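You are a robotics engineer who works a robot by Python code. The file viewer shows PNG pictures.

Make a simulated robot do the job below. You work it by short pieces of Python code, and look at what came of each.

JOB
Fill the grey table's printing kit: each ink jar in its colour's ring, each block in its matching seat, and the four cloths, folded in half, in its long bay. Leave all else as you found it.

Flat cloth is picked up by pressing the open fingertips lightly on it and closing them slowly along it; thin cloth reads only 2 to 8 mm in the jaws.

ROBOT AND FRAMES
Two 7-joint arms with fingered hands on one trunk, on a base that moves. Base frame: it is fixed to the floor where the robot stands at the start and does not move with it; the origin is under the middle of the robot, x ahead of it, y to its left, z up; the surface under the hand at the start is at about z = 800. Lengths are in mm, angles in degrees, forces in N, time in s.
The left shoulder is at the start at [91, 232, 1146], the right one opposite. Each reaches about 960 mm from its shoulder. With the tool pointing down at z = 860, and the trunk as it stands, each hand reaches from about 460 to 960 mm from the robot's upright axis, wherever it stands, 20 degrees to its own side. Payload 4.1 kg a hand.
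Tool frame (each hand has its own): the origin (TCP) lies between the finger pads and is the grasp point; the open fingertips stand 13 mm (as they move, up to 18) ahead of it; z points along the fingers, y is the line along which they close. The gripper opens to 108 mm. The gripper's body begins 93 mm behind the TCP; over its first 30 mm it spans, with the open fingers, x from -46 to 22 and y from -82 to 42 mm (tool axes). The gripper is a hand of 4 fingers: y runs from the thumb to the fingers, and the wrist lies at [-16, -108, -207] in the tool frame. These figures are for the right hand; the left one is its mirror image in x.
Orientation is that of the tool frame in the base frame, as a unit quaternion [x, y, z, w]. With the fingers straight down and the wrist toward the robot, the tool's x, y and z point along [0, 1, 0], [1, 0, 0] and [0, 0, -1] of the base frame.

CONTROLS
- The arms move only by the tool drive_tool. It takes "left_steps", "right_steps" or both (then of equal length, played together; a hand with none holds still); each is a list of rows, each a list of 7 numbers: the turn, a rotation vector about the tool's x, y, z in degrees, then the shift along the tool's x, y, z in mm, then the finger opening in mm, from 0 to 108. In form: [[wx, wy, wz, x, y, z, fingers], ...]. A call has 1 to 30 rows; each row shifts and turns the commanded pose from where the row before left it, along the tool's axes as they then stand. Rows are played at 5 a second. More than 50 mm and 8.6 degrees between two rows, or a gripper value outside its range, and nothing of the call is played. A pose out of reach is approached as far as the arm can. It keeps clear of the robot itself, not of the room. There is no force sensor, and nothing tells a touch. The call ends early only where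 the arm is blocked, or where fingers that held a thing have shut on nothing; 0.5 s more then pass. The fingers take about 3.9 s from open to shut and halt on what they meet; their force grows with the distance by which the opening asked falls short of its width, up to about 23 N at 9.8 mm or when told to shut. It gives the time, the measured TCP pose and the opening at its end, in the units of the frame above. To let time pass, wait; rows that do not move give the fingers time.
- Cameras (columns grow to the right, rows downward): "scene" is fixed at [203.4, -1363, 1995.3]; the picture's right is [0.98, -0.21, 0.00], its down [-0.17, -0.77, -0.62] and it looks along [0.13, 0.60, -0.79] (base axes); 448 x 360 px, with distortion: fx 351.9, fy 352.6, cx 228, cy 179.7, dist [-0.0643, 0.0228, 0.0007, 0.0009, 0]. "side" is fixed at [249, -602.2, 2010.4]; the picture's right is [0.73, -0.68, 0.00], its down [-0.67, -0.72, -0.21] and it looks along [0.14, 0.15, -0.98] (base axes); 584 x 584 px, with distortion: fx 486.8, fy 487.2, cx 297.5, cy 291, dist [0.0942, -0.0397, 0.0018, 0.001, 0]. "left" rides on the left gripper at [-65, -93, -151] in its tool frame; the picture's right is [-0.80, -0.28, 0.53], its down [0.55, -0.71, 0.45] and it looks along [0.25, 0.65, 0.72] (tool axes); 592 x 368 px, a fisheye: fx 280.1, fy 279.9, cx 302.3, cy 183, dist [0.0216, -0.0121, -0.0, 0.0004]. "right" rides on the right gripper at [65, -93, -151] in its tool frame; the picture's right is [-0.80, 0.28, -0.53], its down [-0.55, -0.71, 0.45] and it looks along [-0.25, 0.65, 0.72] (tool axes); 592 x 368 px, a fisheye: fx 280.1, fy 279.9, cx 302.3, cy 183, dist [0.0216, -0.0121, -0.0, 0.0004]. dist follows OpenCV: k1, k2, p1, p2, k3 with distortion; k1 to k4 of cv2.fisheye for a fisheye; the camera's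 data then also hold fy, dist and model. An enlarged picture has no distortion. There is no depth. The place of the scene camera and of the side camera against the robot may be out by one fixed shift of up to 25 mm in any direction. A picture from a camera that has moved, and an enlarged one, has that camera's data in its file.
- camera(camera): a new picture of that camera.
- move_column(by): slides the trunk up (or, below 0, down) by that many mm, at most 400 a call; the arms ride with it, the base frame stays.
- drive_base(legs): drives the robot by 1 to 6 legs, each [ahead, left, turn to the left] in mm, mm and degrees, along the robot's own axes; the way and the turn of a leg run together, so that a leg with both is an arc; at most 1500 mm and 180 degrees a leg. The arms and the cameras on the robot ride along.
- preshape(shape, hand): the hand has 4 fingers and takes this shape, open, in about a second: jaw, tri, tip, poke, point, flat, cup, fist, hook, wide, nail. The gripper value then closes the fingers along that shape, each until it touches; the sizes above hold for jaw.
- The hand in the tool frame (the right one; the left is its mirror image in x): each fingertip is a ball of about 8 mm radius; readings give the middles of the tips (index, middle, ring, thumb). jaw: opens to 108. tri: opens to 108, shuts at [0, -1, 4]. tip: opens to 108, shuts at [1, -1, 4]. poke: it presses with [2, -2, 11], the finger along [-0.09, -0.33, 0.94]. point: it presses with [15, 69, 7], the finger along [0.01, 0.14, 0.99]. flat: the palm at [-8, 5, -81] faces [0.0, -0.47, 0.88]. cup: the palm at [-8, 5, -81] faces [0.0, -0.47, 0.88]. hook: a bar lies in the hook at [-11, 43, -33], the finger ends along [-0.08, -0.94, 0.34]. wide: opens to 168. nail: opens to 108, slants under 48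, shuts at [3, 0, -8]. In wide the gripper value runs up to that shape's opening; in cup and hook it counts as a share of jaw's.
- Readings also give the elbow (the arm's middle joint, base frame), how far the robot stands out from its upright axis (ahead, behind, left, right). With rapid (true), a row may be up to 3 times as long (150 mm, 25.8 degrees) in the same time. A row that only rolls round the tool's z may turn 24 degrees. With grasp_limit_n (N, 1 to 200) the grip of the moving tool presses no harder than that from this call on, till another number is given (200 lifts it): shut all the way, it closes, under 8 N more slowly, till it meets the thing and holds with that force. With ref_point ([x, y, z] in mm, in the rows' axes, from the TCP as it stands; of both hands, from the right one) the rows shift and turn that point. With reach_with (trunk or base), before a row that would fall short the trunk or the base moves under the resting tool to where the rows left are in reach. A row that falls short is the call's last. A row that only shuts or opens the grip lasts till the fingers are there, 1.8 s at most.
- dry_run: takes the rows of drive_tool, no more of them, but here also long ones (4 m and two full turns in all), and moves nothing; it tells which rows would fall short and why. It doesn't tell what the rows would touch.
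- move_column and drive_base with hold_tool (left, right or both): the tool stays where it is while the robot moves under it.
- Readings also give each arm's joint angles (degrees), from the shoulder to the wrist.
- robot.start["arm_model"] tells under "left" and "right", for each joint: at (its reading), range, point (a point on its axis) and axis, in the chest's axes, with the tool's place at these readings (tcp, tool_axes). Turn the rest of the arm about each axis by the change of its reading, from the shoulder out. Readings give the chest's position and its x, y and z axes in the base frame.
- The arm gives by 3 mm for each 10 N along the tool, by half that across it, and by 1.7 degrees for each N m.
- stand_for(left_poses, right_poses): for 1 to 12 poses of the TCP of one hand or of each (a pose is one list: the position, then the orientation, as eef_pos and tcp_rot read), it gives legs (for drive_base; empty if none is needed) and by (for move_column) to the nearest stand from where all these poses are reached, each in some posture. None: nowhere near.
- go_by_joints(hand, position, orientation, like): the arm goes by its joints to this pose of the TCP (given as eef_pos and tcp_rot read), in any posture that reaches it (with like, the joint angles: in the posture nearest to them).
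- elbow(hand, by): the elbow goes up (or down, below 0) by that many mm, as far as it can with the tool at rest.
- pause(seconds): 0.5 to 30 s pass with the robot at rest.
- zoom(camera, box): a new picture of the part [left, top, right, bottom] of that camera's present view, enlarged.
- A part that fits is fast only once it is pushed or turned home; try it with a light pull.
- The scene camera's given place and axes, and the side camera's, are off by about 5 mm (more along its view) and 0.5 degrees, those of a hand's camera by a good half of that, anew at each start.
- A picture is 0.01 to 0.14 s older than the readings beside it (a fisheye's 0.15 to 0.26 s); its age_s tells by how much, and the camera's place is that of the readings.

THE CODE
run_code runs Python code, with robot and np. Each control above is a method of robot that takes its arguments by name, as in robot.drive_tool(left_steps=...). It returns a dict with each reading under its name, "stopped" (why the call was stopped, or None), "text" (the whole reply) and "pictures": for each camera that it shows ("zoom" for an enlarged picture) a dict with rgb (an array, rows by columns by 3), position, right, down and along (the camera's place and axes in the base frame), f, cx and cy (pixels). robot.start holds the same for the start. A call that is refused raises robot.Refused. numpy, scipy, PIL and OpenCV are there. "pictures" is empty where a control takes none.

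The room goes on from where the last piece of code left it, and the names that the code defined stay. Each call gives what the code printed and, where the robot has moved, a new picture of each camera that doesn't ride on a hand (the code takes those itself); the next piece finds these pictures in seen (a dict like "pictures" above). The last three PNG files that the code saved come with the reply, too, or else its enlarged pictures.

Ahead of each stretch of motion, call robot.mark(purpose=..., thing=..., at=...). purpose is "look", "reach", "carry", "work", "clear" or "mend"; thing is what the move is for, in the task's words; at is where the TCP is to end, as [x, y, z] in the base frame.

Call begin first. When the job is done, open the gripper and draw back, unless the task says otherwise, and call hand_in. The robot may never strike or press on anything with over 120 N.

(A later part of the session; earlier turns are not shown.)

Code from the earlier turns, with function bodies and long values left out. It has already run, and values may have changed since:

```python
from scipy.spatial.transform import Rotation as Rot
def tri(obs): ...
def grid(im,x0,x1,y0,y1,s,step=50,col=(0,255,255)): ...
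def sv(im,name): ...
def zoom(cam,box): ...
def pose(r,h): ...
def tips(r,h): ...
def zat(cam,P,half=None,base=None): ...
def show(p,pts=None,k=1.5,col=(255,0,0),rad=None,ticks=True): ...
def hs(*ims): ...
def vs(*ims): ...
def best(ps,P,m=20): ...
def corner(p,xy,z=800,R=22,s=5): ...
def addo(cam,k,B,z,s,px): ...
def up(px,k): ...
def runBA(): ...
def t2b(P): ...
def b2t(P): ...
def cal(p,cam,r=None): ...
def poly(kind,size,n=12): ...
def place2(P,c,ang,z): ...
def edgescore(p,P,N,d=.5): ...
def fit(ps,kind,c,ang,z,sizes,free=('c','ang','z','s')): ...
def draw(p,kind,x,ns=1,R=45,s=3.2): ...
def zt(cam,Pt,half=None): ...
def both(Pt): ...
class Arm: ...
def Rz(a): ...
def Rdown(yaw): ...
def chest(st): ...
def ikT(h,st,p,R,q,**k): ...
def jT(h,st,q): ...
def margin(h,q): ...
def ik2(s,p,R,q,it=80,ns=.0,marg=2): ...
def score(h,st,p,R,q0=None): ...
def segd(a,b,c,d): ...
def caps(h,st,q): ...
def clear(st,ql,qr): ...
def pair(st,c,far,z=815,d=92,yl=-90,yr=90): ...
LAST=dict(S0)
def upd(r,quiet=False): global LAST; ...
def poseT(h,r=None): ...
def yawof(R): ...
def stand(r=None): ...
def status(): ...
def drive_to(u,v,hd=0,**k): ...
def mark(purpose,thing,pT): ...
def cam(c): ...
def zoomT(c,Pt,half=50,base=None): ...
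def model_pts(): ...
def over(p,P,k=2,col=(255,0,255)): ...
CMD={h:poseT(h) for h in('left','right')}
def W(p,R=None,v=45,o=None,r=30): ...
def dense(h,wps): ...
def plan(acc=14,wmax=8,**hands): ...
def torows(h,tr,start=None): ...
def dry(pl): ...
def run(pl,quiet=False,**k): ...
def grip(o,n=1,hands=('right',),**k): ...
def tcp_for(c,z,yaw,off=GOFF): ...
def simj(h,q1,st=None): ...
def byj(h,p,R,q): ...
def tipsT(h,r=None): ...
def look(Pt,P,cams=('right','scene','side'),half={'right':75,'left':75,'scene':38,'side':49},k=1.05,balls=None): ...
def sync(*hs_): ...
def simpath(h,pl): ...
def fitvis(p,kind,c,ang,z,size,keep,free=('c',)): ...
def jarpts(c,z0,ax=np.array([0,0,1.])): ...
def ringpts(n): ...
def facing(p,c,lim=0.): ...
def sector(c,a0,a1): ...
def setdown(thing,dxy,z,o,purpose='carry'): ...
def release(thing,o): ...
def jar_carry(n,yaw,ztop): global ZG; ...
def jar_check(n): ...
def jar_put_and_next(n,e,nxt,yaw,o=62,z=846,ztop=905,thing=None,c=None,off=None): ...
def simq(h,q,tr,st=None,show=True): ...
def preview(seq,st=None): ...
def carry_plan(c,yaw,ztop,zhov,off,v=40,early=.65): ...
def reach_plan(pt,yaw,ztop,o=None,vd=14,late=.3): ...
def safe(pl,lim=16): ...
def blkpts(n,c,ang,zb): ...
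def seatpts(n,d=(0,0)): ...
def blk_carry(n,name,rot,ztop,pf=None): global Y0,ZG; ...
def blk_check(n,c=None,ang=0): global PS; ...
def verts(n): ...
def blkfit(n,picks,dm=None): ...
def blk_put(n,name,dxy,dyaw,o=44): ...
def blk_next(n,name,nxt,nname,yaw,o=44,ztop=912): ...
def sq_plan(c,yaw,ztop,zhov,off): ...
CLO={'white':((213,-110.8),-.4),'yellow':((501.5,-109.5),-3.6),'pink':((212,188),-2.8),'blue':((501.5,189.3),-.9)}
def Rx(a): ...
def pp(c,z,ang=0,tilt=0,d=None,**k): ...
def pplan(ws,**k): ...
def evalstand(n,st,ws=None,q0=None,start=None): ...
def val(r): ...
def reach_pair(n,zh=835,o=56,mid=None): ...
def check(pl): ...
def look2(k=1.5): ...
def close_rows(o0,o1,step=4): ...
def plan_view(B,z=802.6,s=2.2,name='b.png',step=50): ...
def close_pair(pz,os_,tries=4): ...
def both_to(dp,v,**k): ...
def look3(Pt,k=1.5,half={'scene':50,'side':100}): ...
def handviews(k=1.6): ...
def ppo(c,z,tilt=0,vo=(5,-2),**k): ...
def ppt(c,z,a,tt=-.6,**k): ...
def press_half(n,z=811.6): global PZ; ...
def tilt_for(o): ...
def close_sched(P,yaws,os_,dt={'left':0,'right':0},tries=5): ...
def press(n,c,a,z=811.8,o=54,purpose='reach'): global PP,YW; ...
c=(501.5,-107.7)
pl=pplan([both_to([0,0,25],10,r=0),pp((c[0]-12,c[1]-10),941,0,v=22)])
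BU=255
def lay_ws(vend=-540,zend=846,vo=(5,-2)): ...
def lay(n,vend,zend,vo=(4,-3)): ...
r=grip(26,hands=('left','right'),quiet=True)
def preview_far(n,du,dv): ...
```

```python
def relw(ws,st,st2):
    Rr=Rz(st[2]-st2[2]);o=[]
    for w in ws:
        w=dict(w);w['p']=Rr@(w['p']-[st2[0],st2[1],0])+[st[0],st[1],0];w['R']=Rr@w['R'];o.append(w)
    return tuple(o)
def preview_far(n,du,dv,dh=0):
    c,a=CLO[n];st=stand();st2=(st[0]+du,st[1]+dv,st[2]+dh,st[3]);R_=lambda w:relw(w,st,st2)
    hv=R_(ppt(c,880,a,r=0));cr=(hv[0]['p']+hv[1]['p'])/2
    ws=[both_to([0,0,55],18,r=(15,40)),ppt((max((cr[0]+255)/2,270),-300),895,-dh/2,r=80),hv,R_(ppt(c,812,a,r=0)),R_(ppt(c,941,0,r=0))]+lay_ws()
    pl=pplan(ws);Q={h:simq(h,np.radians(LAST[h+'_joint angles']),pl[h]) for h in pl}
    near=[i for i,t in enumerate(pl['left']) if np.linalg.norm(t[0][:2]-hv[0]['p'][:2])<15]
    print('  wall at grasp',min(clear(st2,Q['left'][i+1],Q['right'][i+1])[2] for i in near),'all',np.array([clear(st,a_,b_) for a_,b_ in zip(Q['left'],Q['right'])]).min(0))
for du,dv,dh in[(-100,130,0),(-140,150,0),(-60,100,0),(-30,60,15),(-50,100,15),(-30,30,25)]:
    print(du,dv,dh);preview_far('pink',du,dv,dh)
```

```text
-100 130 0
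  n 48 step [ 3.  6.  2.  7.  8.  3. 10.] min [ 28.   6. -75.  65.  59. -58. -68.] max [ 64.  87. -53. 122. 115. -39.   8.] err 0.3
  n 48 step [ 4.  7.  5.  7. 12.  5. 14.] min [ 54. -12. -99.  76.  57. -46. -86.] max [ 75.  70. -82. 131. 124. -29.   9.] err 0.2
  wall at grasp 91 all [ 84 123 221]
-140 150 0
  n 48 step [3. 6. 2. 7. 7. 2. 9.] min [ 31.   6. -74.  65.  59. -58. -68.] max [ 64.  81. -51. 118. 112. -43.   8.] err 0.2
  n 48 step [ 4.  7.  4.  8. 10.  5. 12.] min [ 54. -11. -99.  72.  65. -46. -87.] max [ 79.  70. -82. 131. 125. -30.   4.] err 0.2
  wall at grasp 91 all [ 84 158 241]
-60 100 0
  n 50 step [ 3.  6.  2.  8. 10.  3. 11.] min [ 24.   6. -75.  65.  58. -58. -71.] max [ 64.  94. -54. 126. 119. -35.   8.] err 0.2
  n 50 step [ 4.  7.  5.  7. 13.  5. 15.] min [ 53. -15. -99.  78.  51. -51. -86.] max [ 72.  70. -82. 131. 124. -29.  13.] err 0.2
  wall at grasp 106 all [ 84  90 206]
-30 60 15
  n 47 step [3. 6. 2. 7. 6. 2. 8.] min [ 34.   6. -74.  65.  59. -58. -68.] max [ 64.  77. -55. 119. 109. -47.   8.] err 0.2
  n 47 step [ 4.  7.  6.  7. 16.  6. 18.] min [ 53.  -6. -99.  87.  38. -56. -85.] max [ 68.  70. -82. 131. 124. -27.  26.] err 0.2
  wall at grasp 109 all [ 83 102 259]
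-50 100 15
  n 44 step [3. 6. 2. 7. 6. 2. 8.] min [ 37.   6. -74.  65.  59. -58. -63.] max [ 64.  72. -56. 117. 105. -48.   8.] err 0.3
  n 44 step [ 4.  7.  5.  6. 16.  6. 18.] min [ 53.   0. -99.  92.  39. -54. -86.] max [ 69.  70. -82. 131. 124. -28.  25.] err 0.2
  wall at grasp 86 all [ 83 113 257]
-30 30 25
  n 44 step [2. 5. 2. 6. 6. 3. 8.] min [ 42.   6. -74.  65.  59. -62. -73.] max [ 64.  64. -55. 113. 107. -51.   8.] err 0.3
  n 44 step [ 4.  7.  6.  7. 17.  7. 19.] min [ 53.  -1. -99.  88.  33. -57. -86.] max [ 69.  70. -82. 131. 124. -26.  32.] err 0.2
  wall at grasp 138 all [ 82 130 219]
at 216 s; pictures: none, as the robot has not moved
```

```python
def go_far(n,du,dv,o=46):
    sync();c,a=CLO[n];cr=(c[0]-du,c[1]-dv);st=stand()
    pl=pplan([both_to([0,0,55],18,r=(15,40)),ppt((max((cr[0]+255)/2,275),-300),895,0,r=80,v=36,o=o),ppt(cr,862,a,tt=tilt_for(o),v=42)]);Q=check(pl)
    assert all(min(margin(h,q).min() for q in Q[h])>2.5 for h in Q)
    mark('reach',n+' cloth',ppt(c,812,a)[1]['p'])
    r=run(pl)
    st2=(st[0]+du,st[1]+dv)+tuple(st[2:]);cl=clear(st2,*[np.radians(LAST[h+'_joint angles']) for h in('left','right')]);print('after the step',cl);assert cl[2]>60
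    drive_to(st[0]+du,st[1]+dv,st[2]);sync()
go_far('pink',-75,105)
plan_view((80,420,-620,-390),z=820,s=2.8,name='a.png')
c=CLO['pink'][0];plan_view((c[0]-175,c[0]+175,c[1]-165,c[1]+165))
```

```text
n 21 step [ 3.  5.  2.  7.  9.  3. 10.] min [ 26.   6. -72.  66.  58. -58. -68.] max [ 64.  83. -56. 117. 115. -36.   5.] err 0.2
  n 21 step [ 3.  6.  4.  6. 10.  4. 12.] min [ 54. -13. -99.  83.  53. -46. -84.] max [ 69.  70. -82. 125. 124. -30.  10.] err 0.2
  clear arm/torso/wall [ 84 115 221]
   every row is in reach
  left err [-1.   0.9  0.4] [0.2 0.  0.4]
  right err [0.6 0.2 2.4] [0.2 0.1 0.2]
t 221.2 stand [-198.5 -173.   -18.7 1309.6]
  left [373.9  79.6 862.4] yaw -92.4 z [-0.  -0.8] open 44.6 q [ 26.  84. -56. 108. 115. -38. -67.] elb [ 162.  348. 1271.]
  right [199.7  87.5 864.4] yaw 87.4 z [-0.1  1.3] open 45.4 q [ 66. -13. -93.  84.  55. -43.  10.] elb [ 140. -359. 1133.]
after the step (83, 136, 114)
leg [-104.6   75.5] 0.0
t 223.1 stand [-266.2  -69.   -19.1 1309.5]
  left [301.3 187.  862.4] yaw -92.4 z [-0.  -0.8] open 44.6 q [ 26.  84. -56. 108. 115. -38. -67.] elb [  90.  455. 1271.]
  right [126.5 194.5 864.3] yaw 87.4 z [-0.1  1.3] open 45.4 q [ 66. -12. -93.  84.  55. -43.  10.] elb [  68. -251. 1133.]
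at 223 s; pictures: scene, side, a.png, b.png
```

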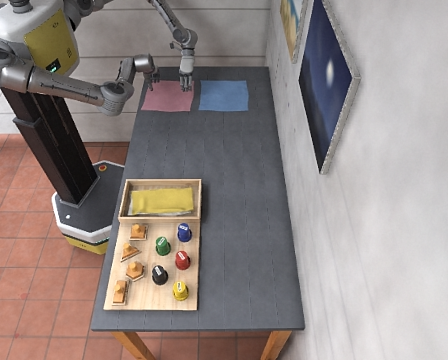

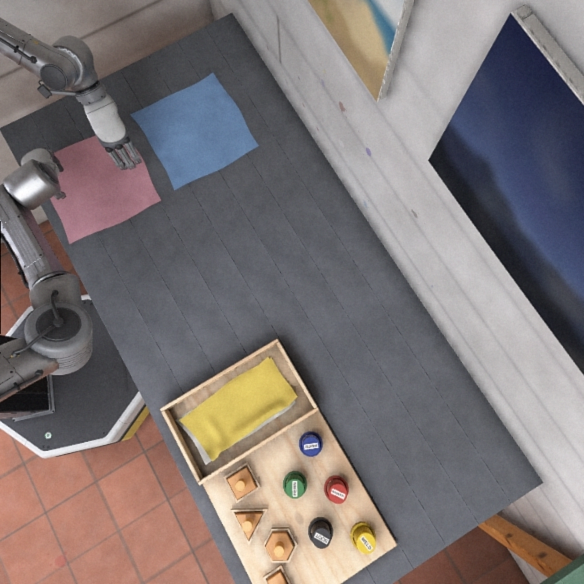

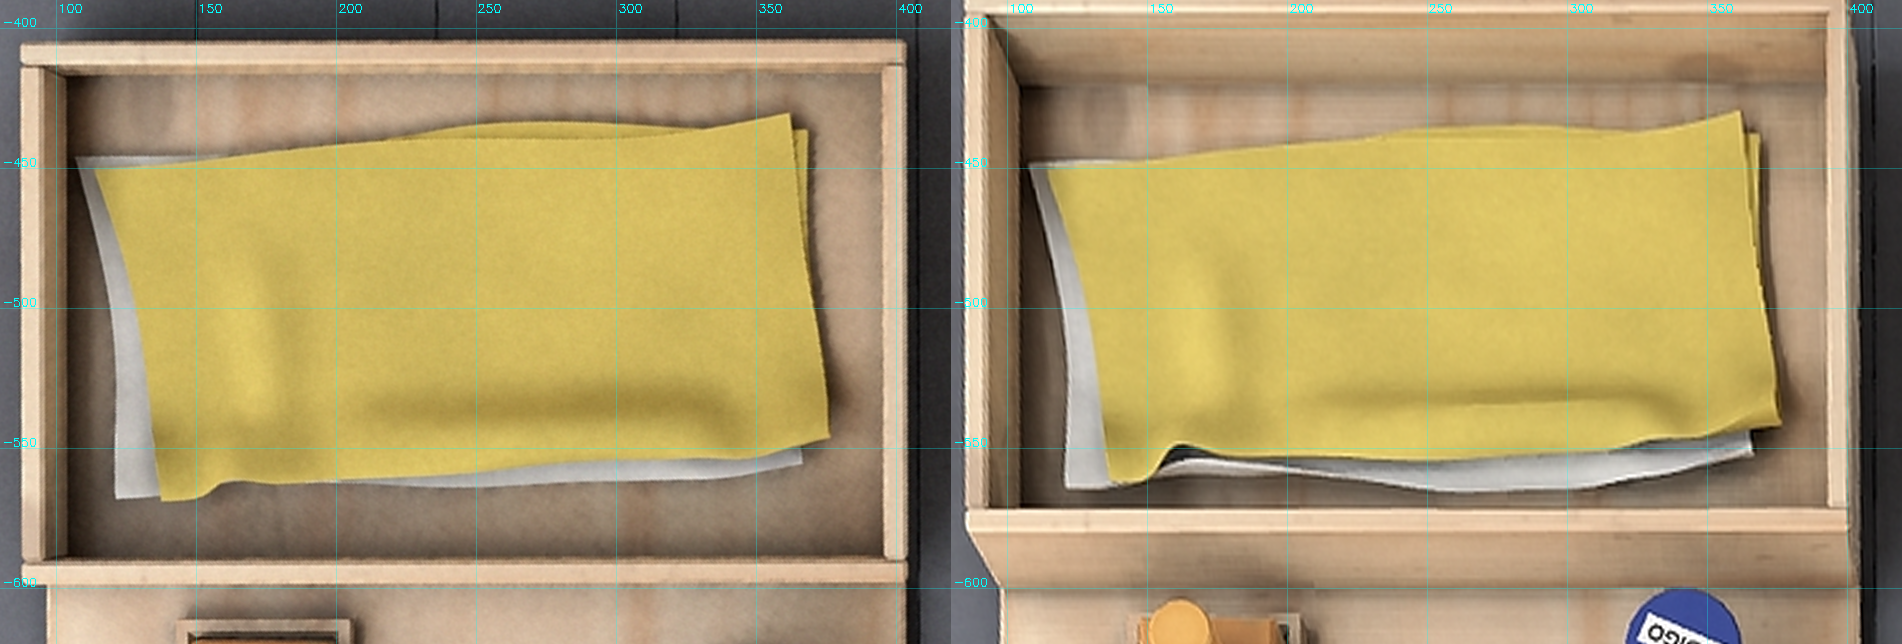

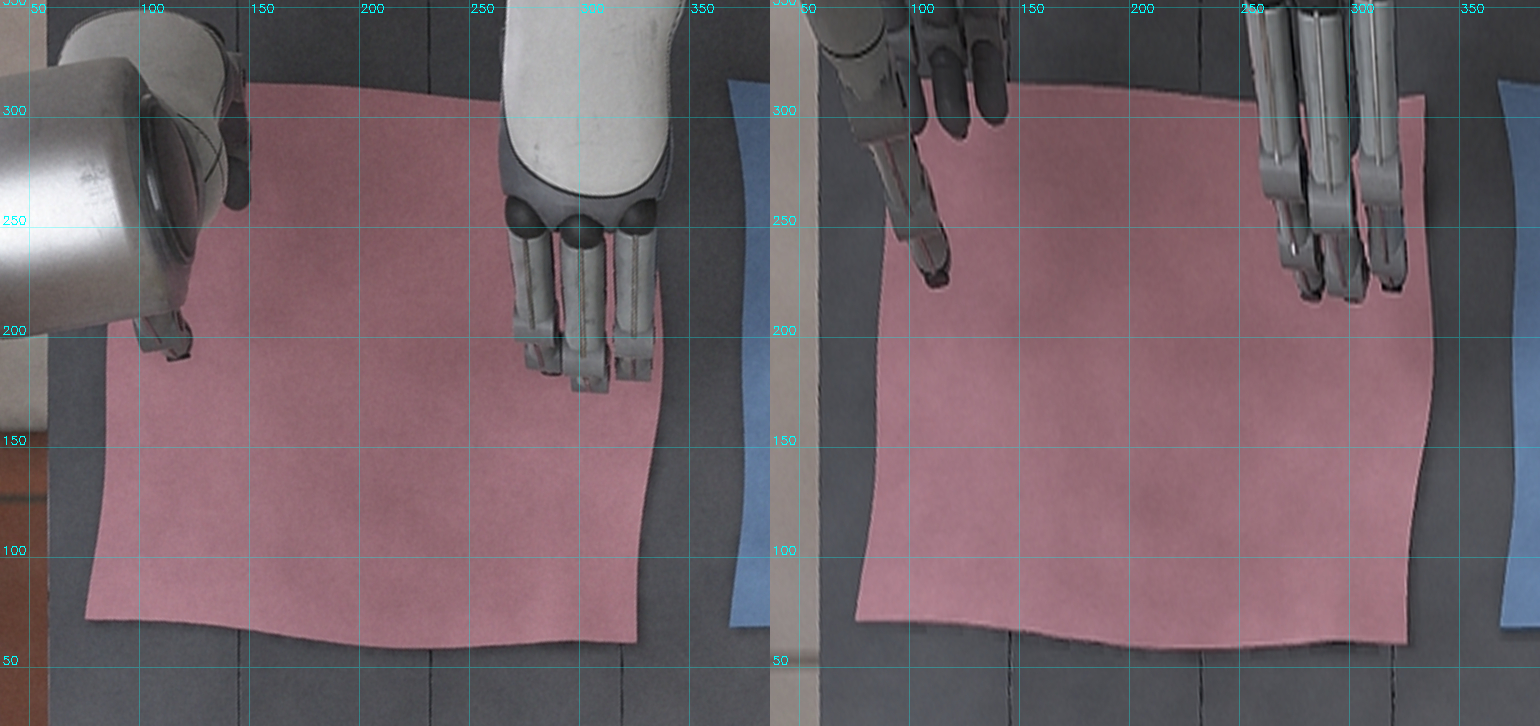

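```python
def press(n,c,a,z=811.3,o=46,purpose='reach'):
    global PP,YW
    sync();g=ppt(c,z,a,tt=tilt_for(o),v=5,r=4)
    mark(purpose,n+' cloth',g[1]['p'])
    up_=tuple(W([w['p'][0],w['p'][1],min(z+12,CMD[h][0][2]-3)],w['R'],v=16,r=3) for h,w in zip(('left','right'),g))
    pl=pplan([up_,g]);check(pl);r=run(pl,quiet=True)
    for h in('left','right'): print(h,'err',poseT(h)[0]-CMD[h][0],'tilt',np.degrees(Rot.from_matrix(CMD[h][1].T@poseT(h)[1]).as_rotvec()),'tips z',tipsT(h)[:,2],r[h+'_opening'])
    PP={h:CMD[h][0] for h in('left','right')};YW={'left':a-90,'right':a+90}
    assert all(1.<poseT(h)[0][2]-CMD[h][0][2]<4 for h in PP),'pressure'
    mark('work',n+' cloth',g[1]['p'])
c,a=CLO['pink'];press('pink',c,a)
r=close_sched(PP,YW,close_rows(46,26))
sv(look2(),'a.png');plan_view((c[0]-175,c[0]+175,c[1]-165,c[1]+165))
```

```text
n 6 step [1. 2. 0. 1. 1. 0. 2.] min [ 23.  79. -57. 102. 114. -38. -72.] max [ 26.  84. -56. 108. 116. -37. -67.] err 0.3
  n 6 step [1. 1. 1. 2. 0. 1. 1.] min [ 61. -15. -98.  77.  54. -43.   7.] max [ 66. -12. -93.  84.  55. -38.  10.] err 0.3
  clear arm/torso/wall [ 83 120 117]
   every row is in reach
left err [ 0.2 -0.7  2.3] tilt [ 0.3 -0.1  0.1] tips z [810.5 809.9 813.3 810. ] 45.1
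right err [0.2 0.  2.4] tilt [-0.   0.  -0.3] tips z [810.3 810.  813.3 810.2] 46.2
STOPPED: stopped in row 5 (right hand): the held thing left the tool; the commanded pose is now the measured one 
 t: 227.4
left_eef_pos: [331.0, 117.0, 813.3]
left_tcp_rot: [0.992, -0.129, -0.004, 0.015]
left_opening: 17.8
left_shape: jaw
left_fingertips: [[-8.0, 15.7, 4.1], [10.3, 16.6, 4.5], [26.8, 12.1, 0.2], [0.6, -14.0, 2.6]]
left_joint angles: [23.4, 78.2, -56.1, 102.4, 114.3, -38.2, -71.8]
left_elbow: [183.0, 416.0, 1231.0]
right_eef_pos: [161.2, 164.3, 814.3]
right_tcp_rot: [0.127, 0.992, 0.01, 0.0]
right_opening: 27.0
right_shape: jaw
right_fingertips: [[8.4, 22.6, 5.0], [-9.4, 22.2, 5.4], [-27.1, 20.9, 0.8], [-0.7, -22.4, 2.8]]
right_joint angles: [61.5, -14.4, -97.3, 77.6, 54.0, -38.4, 7.2]
rig
left err [-0.3 -0.7  1.8] open 17.8 [[-8.0, 15.7, 4.1], [10.3, 16.6, 4.5], [26.8, 12.1, 0.2], [0.6, -14.0, 2.6]]
right err [-0.4 -0.3  3. ] open 26.7 [[7.8, 21.2, 3.7], [-9.8, 21.2, 5.7], [-27.1, 20.9, 0.8], [-1.5, -22.4, 3.0]]
at 228 s; pictures: scene, side, a.png, b.png
```

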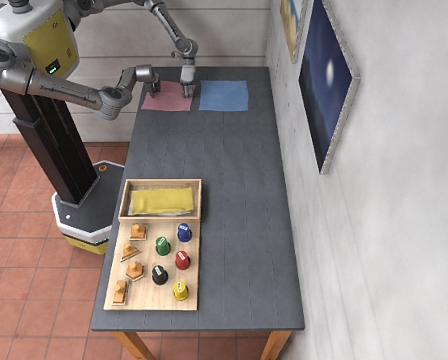

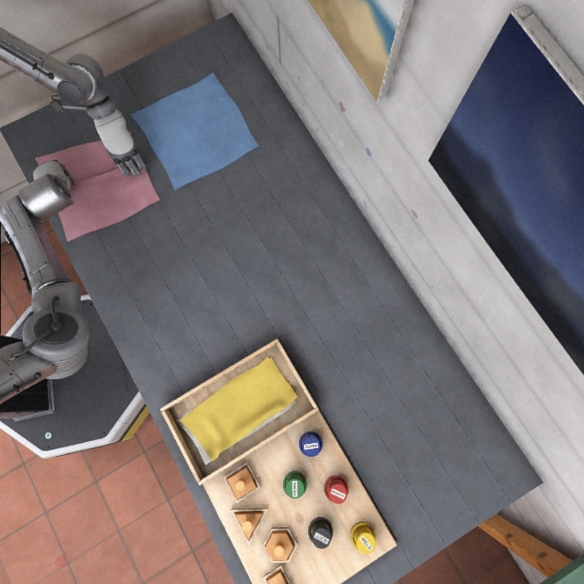

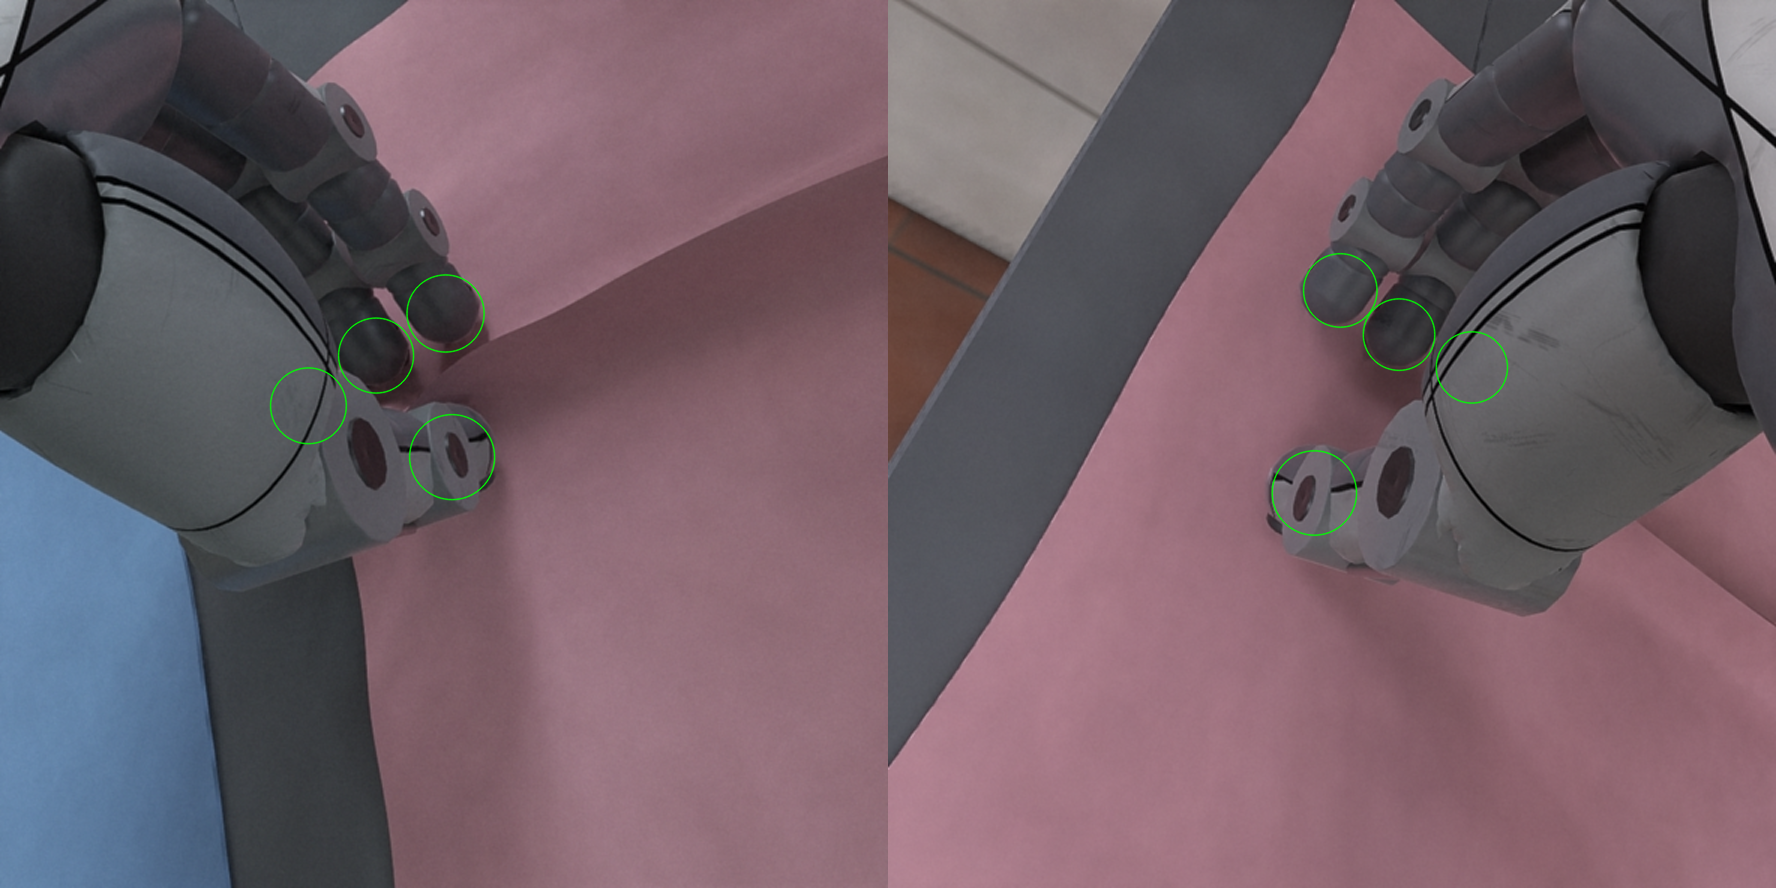

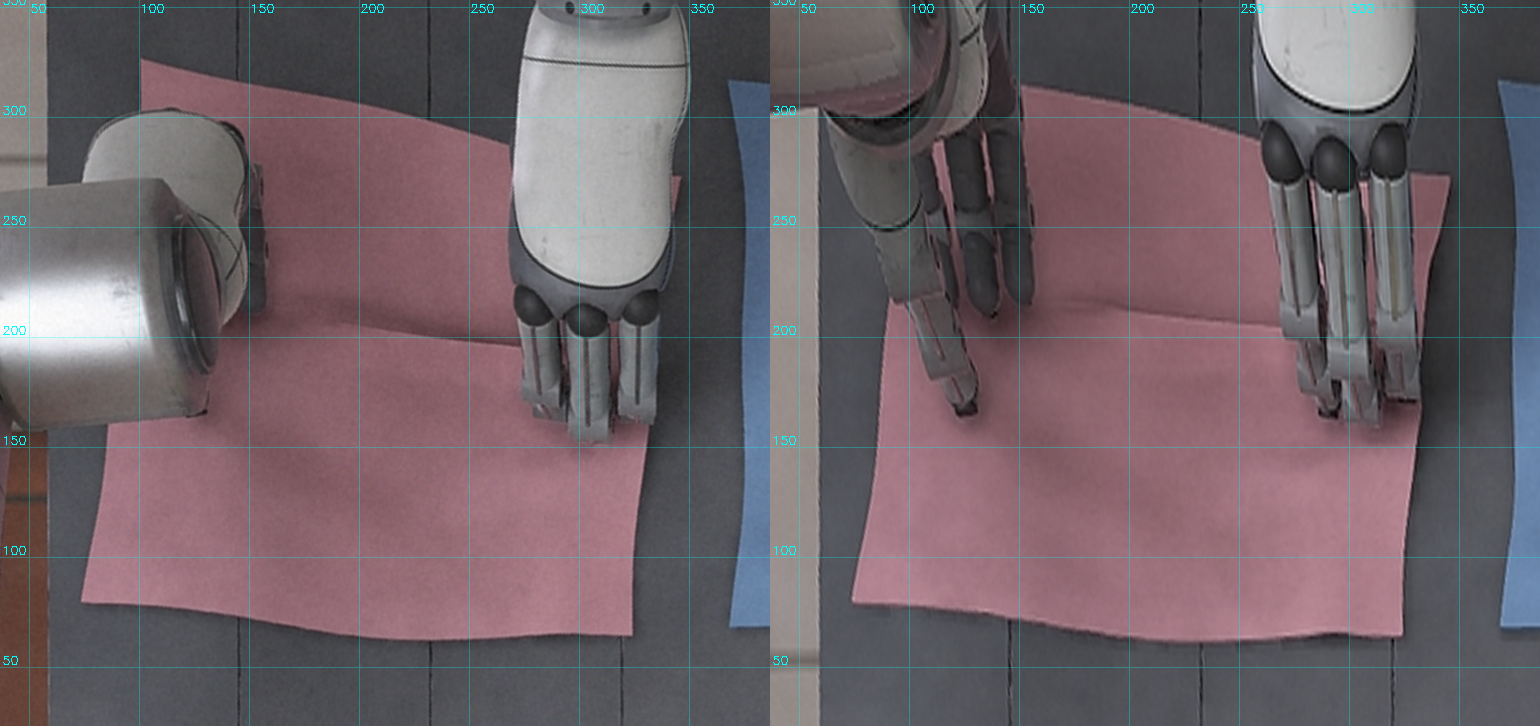

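```python
mark('work','pink cloth',PP['left'])
Ll=(PP['left']+[0,0,.5],Rdown(YW['left'])@Rx(.6))
Rr=Rdown(YW['right']-2)@Rx(tilt_for(44)+.2);pr_=PP['right']
ol=[18,14,10,6,0,0,0]
rt=[(pr_+[0,0,5],Rr,26),(pr_+[0,0,10],Rr,26),(pr_+[0,2,13],Rr,44),(pr_+[0,4,13],Rr,44),(pr_+[0,6,13],Rr,44),(pr_+[0,6,13],Rr,44),(pr_+[0,6,13],Rr,44)]
try: r=run({'left':[Ll+(o,) for o in ol],'right':rt})
except RuntimeError: pass
print(LAST['left_fingertips'],LAST['right_fingertips'])
sv(look2(),'a.png');plan_view((c[0]-175,c[0]+175,c[1]-165,c[1]+165))
```

```text
left err [ 0.9 -0.5  1. ] [-0.4 -0.2 -0.1]
  right err [-0.2 -0.2 -0.5] [0.2 0.  0.2]
t 230.0 stand [-266.1  -69.1  -19.1 1309.6]
  left [300.8 183.2 812.8] yaw -92.9 z [0.2 0.2] open 5.9 q [ 25.  78. -58. 104. 110. -37. -68.] elb [  96.  445. 1234.]
  right [123.9 198.1 823.8] yaw 85.4 z [0. 1.] open 44.6 q [ 61. -15. -96.  79.  51. -40.  11.] elb [  49. -241. 1108.]
[[-10.4, 8.3, 3.5], [9.5, 9.0, 1.6], [26.8, 6.5, 0.8], [-2.1, -2.7, -0.6]] [[7.9, 30.0, 4.7], [-10.0, 30.4, 4.2], [-26.5, 31.3, 1.0], [-2.6, -30.3, 3.0]]
at 230 s; pictures: scene, side, a.png, b.png
```

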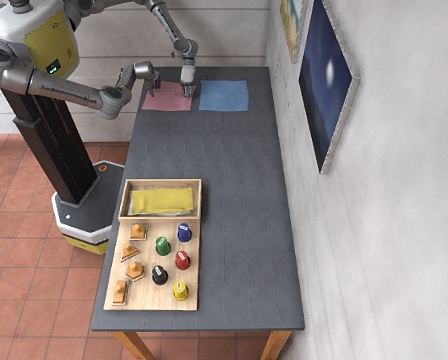

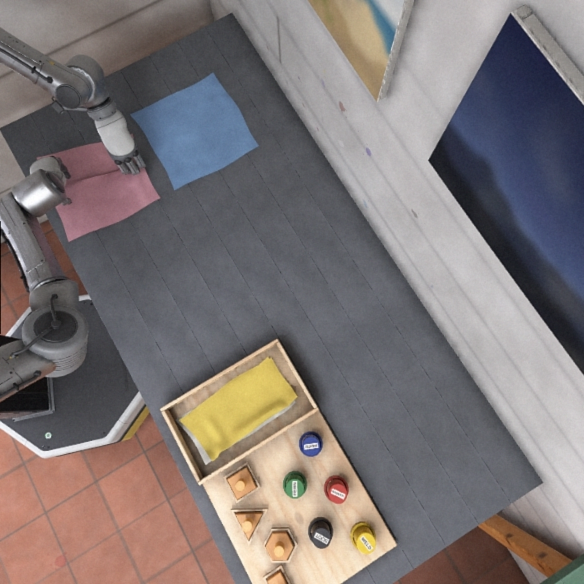

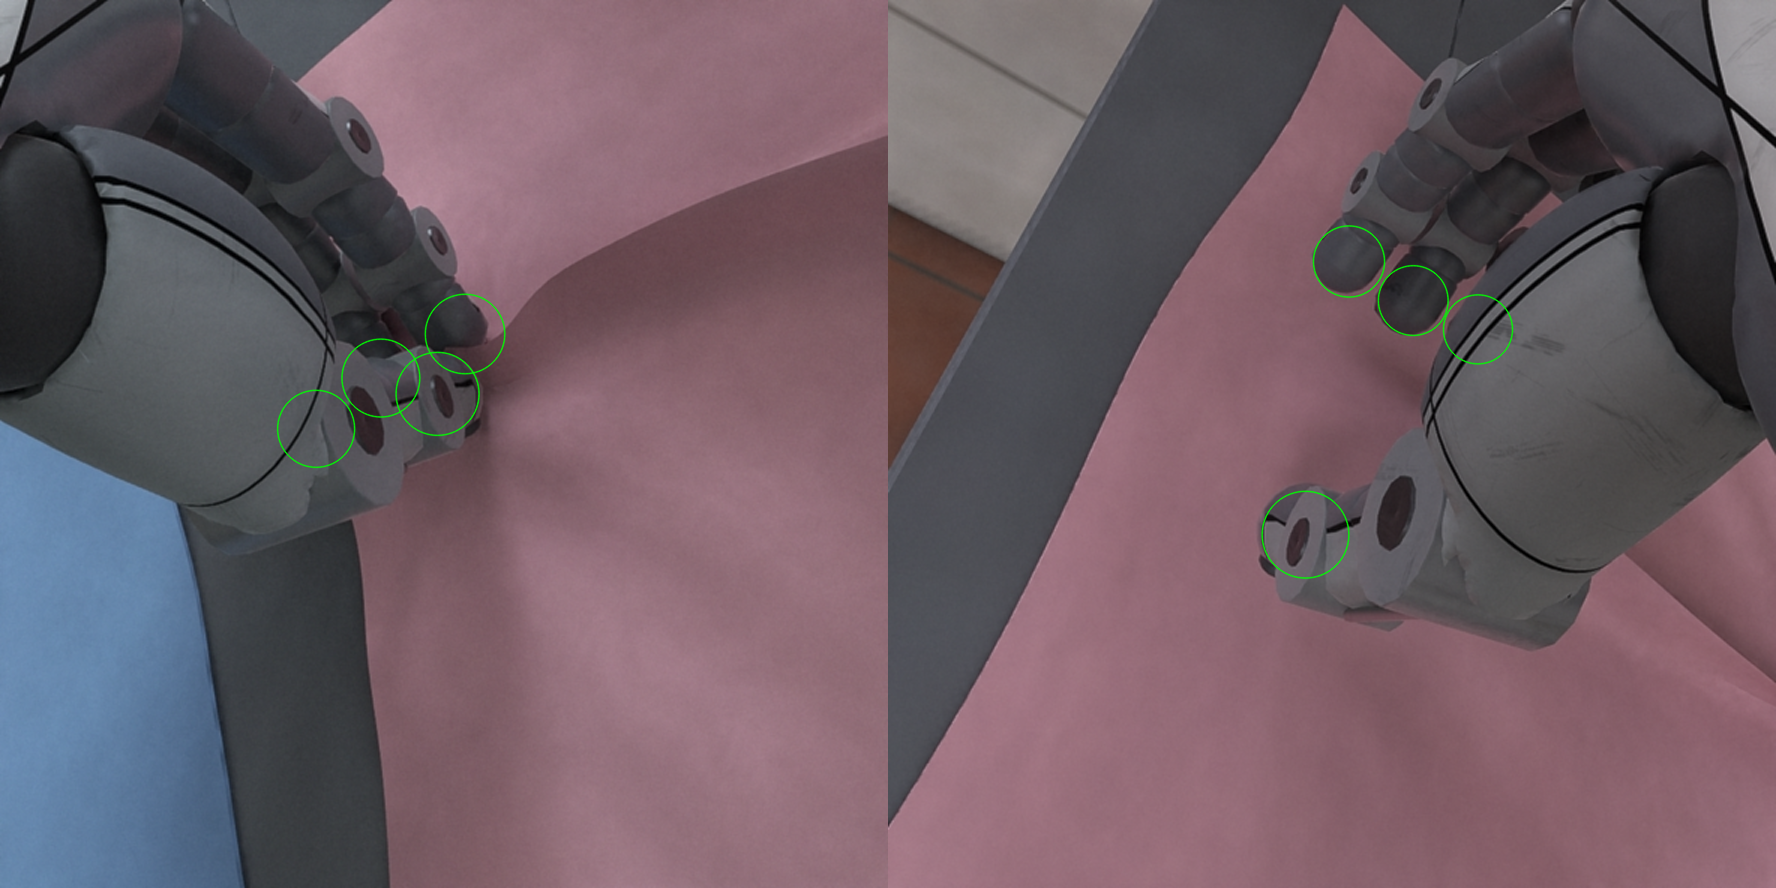

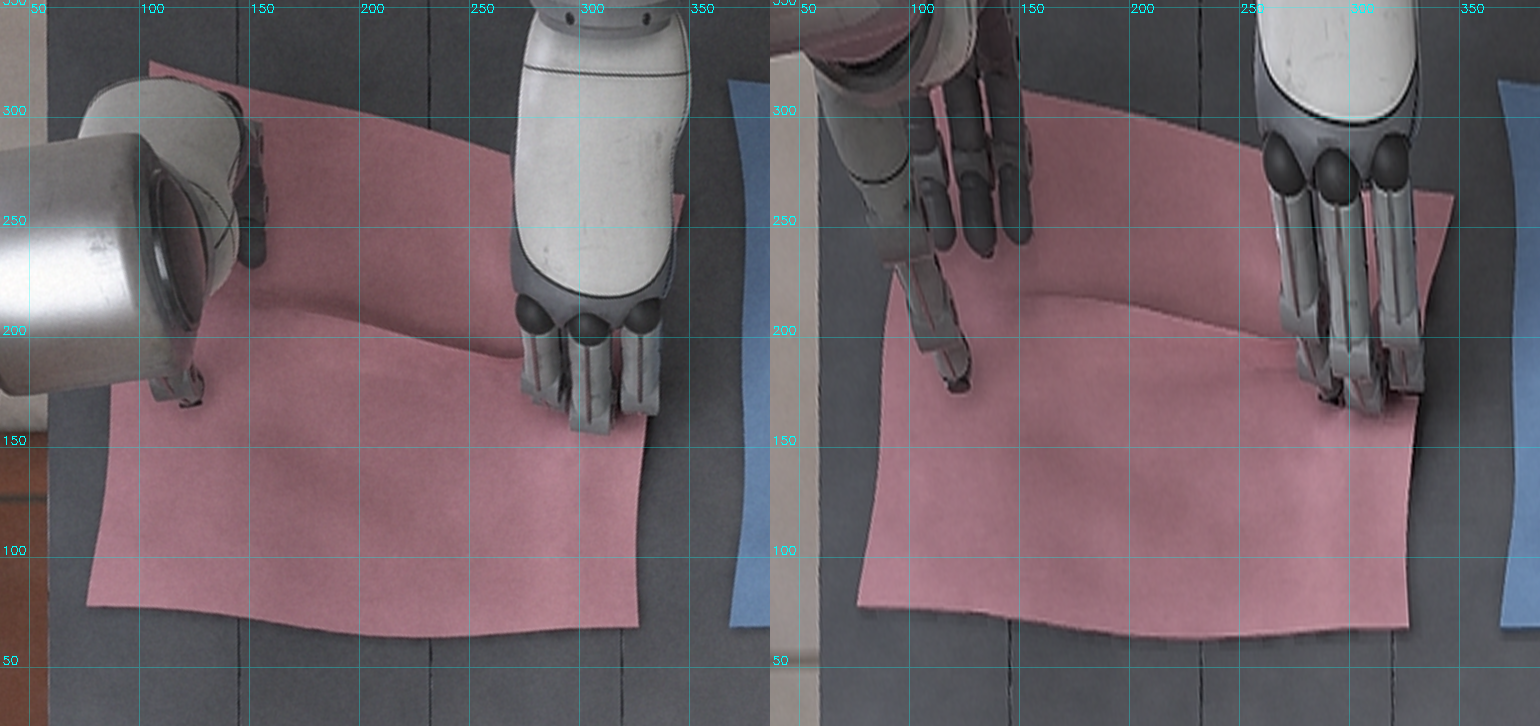

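```python
sync('right');YW['right']=85.;PP['right']=np.array([125.,199.5,811.4])
mark('work','pink cloth',PP['right'])
r=run(plan(right=[W(PP['right'],Rdown(YW['right'])@Rx(tilt_for(44)+.25),v=6)]),quiet=True);print(poseT('right')[0]-PP['right'])
r=close_sched({'right':PP['right']},YW,close_rows(44,24),dt={'right':.25})
sv(look2(),'a.png');plan_view((c[0]-175,c[0]+175,c[1]-165,c[1]+165))
```

```text
[-0.6  0.2  2.1]
right err [ 0.  -0.2  0.6] open 16.5 [[7.6, 12.5, 2.4], [-9.4, 14.7, 2.9], [-27.5, 12.8, 1.2], [1.2, -6.2, 0.6]]
at 234 s; pictures: scene, side, a.png, b.png
```

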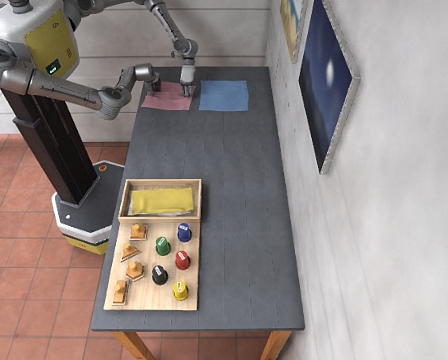

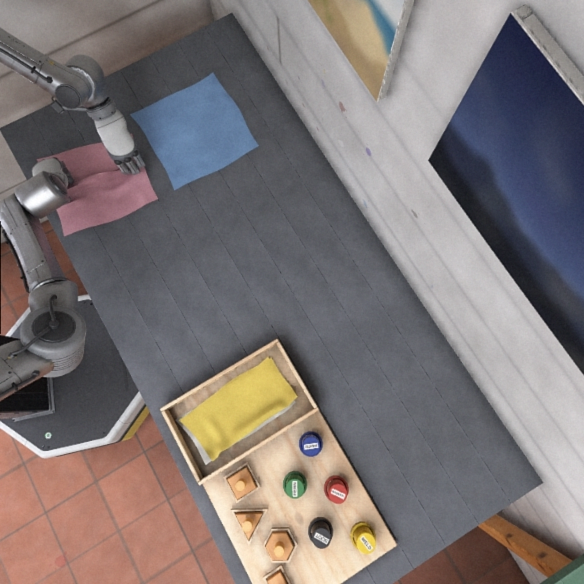

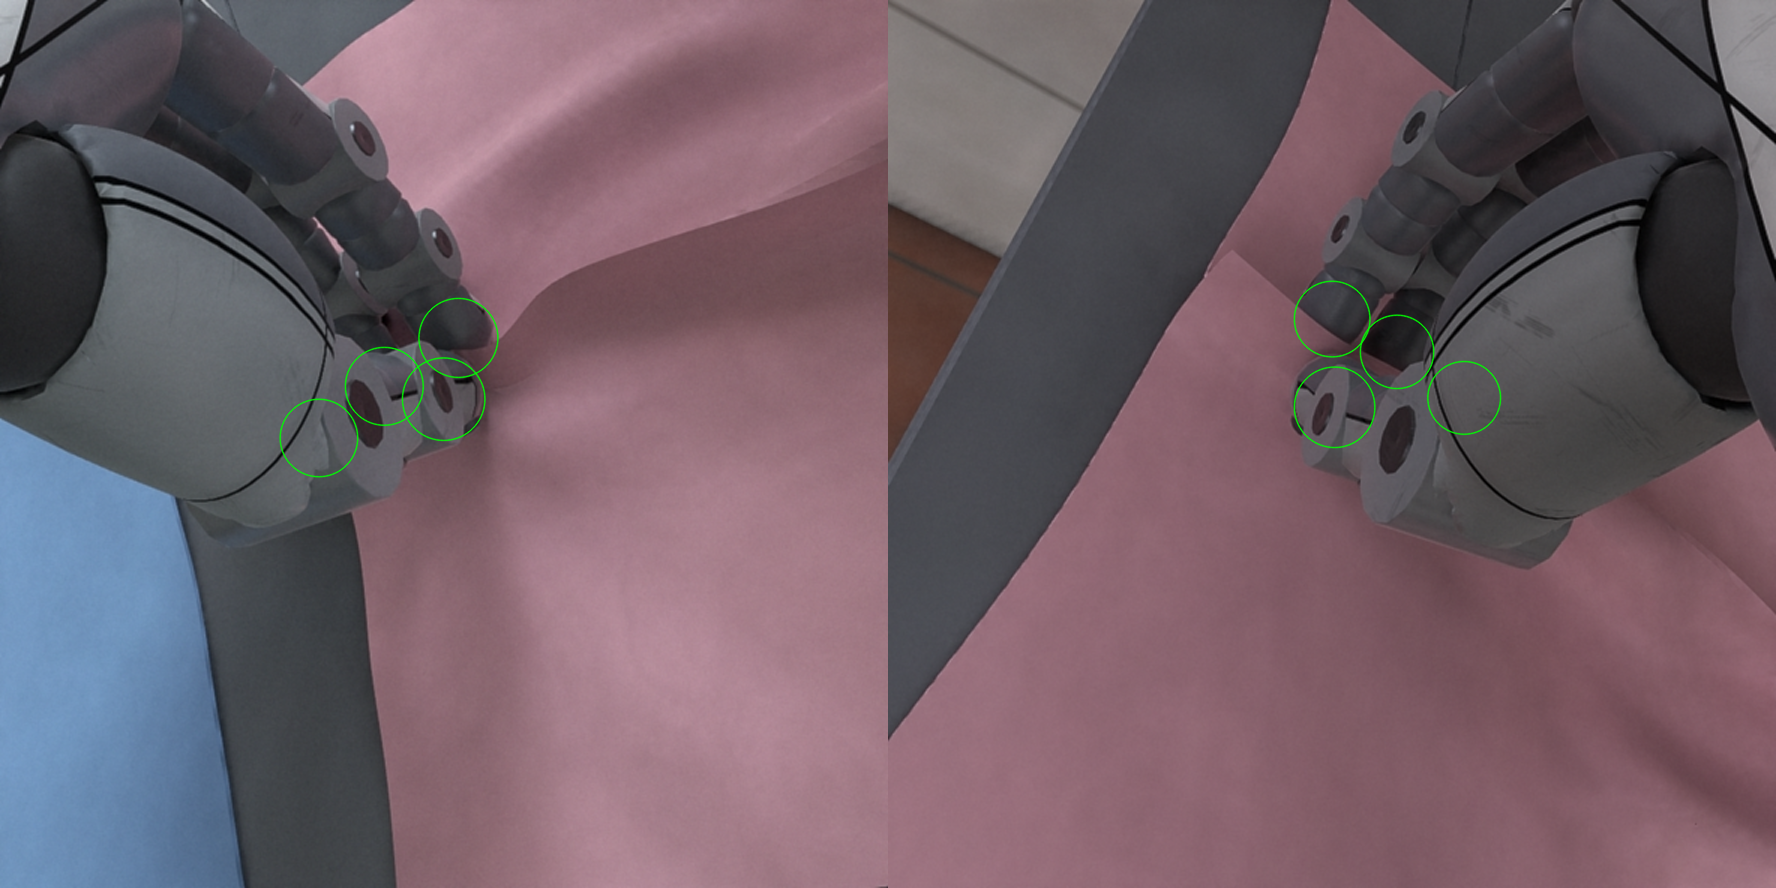

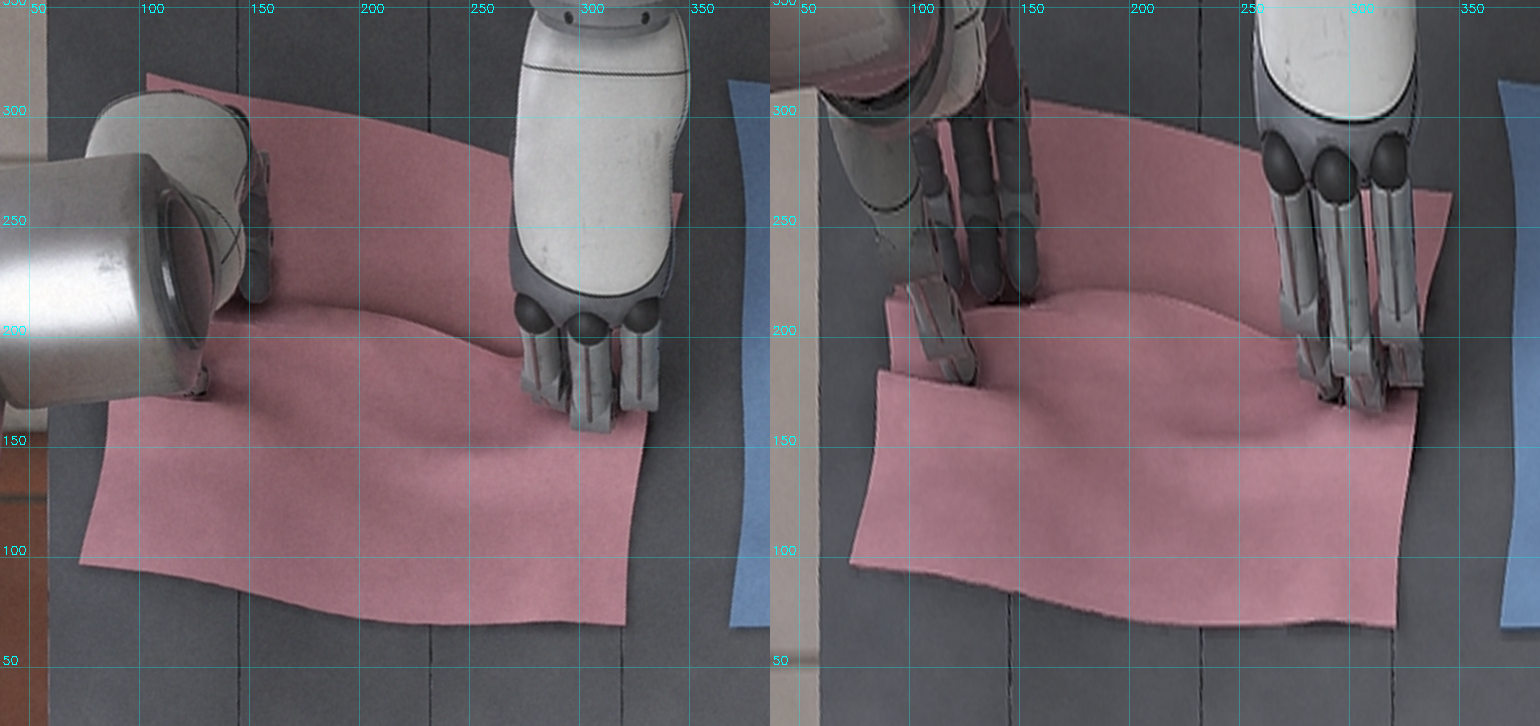

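```python
mark('mend','pink cloth',[300,174,811.5])
RL=Rdown(YW['left']-2)@Rx(-1);pL=CMD['left'][0];RR=CMD['right']
lt=[(pL,RL,10),(pL,RL,16),(pL,RL,22),(pL+[0,0,6],RL,22),(pL+[0,0,14],RL,22),(pL+[0,-3,19],RL,28),(pL+[0,-8,19],RL,28)]
try: r=run({'left':lt,'right':[RR+(o,) for o in(14,10,6,0,0,0,0)]})
except RuntimeError: pass
print(LAST['left_fingertips'],LAST['right_fingertips'])
sv(look2(),'a.png');plan_view((c[0]-175,c[0]+175,c[1]-165,c[1]+165))
```

```text
left err [ 0.7  0.2 -0.4] [-0.2 -0.   0.2]
  right err [0.5 0.  1.8] [ 0.2  0.2 -0.1]
t 241.2 stand [-266.2  -69.1  -19.1 1309.6]
  left [300.6 175.9 830.4] yaw -94.6 z [-0.  -1.2] open 26.5 q [ 25.  79. -56. 105. 113. -39. -70.] elb [  96.  446. 1240.]
  right [125.5 199.5 813.2] yaw 84.9 z [-0.1  1.5] open 2.7 q [ 60. -15. -97.  77.  51. -39.  10.] elb [  44. -239. 1102.]
[[-9.0, 21.1, 4.2], [10.5, 20.5, 4.4], [26.8, 21.9, 0.1], [0.9, -22.6, 3.0]] [[10.7, 7.8, 3.6], [-9.3, 7.2, 2.6], [-26.9, 3.2, -0.4], [1.9, -4.6, 1.2]]
at 242 s; pictures: scene, side, a.png, b.png
```

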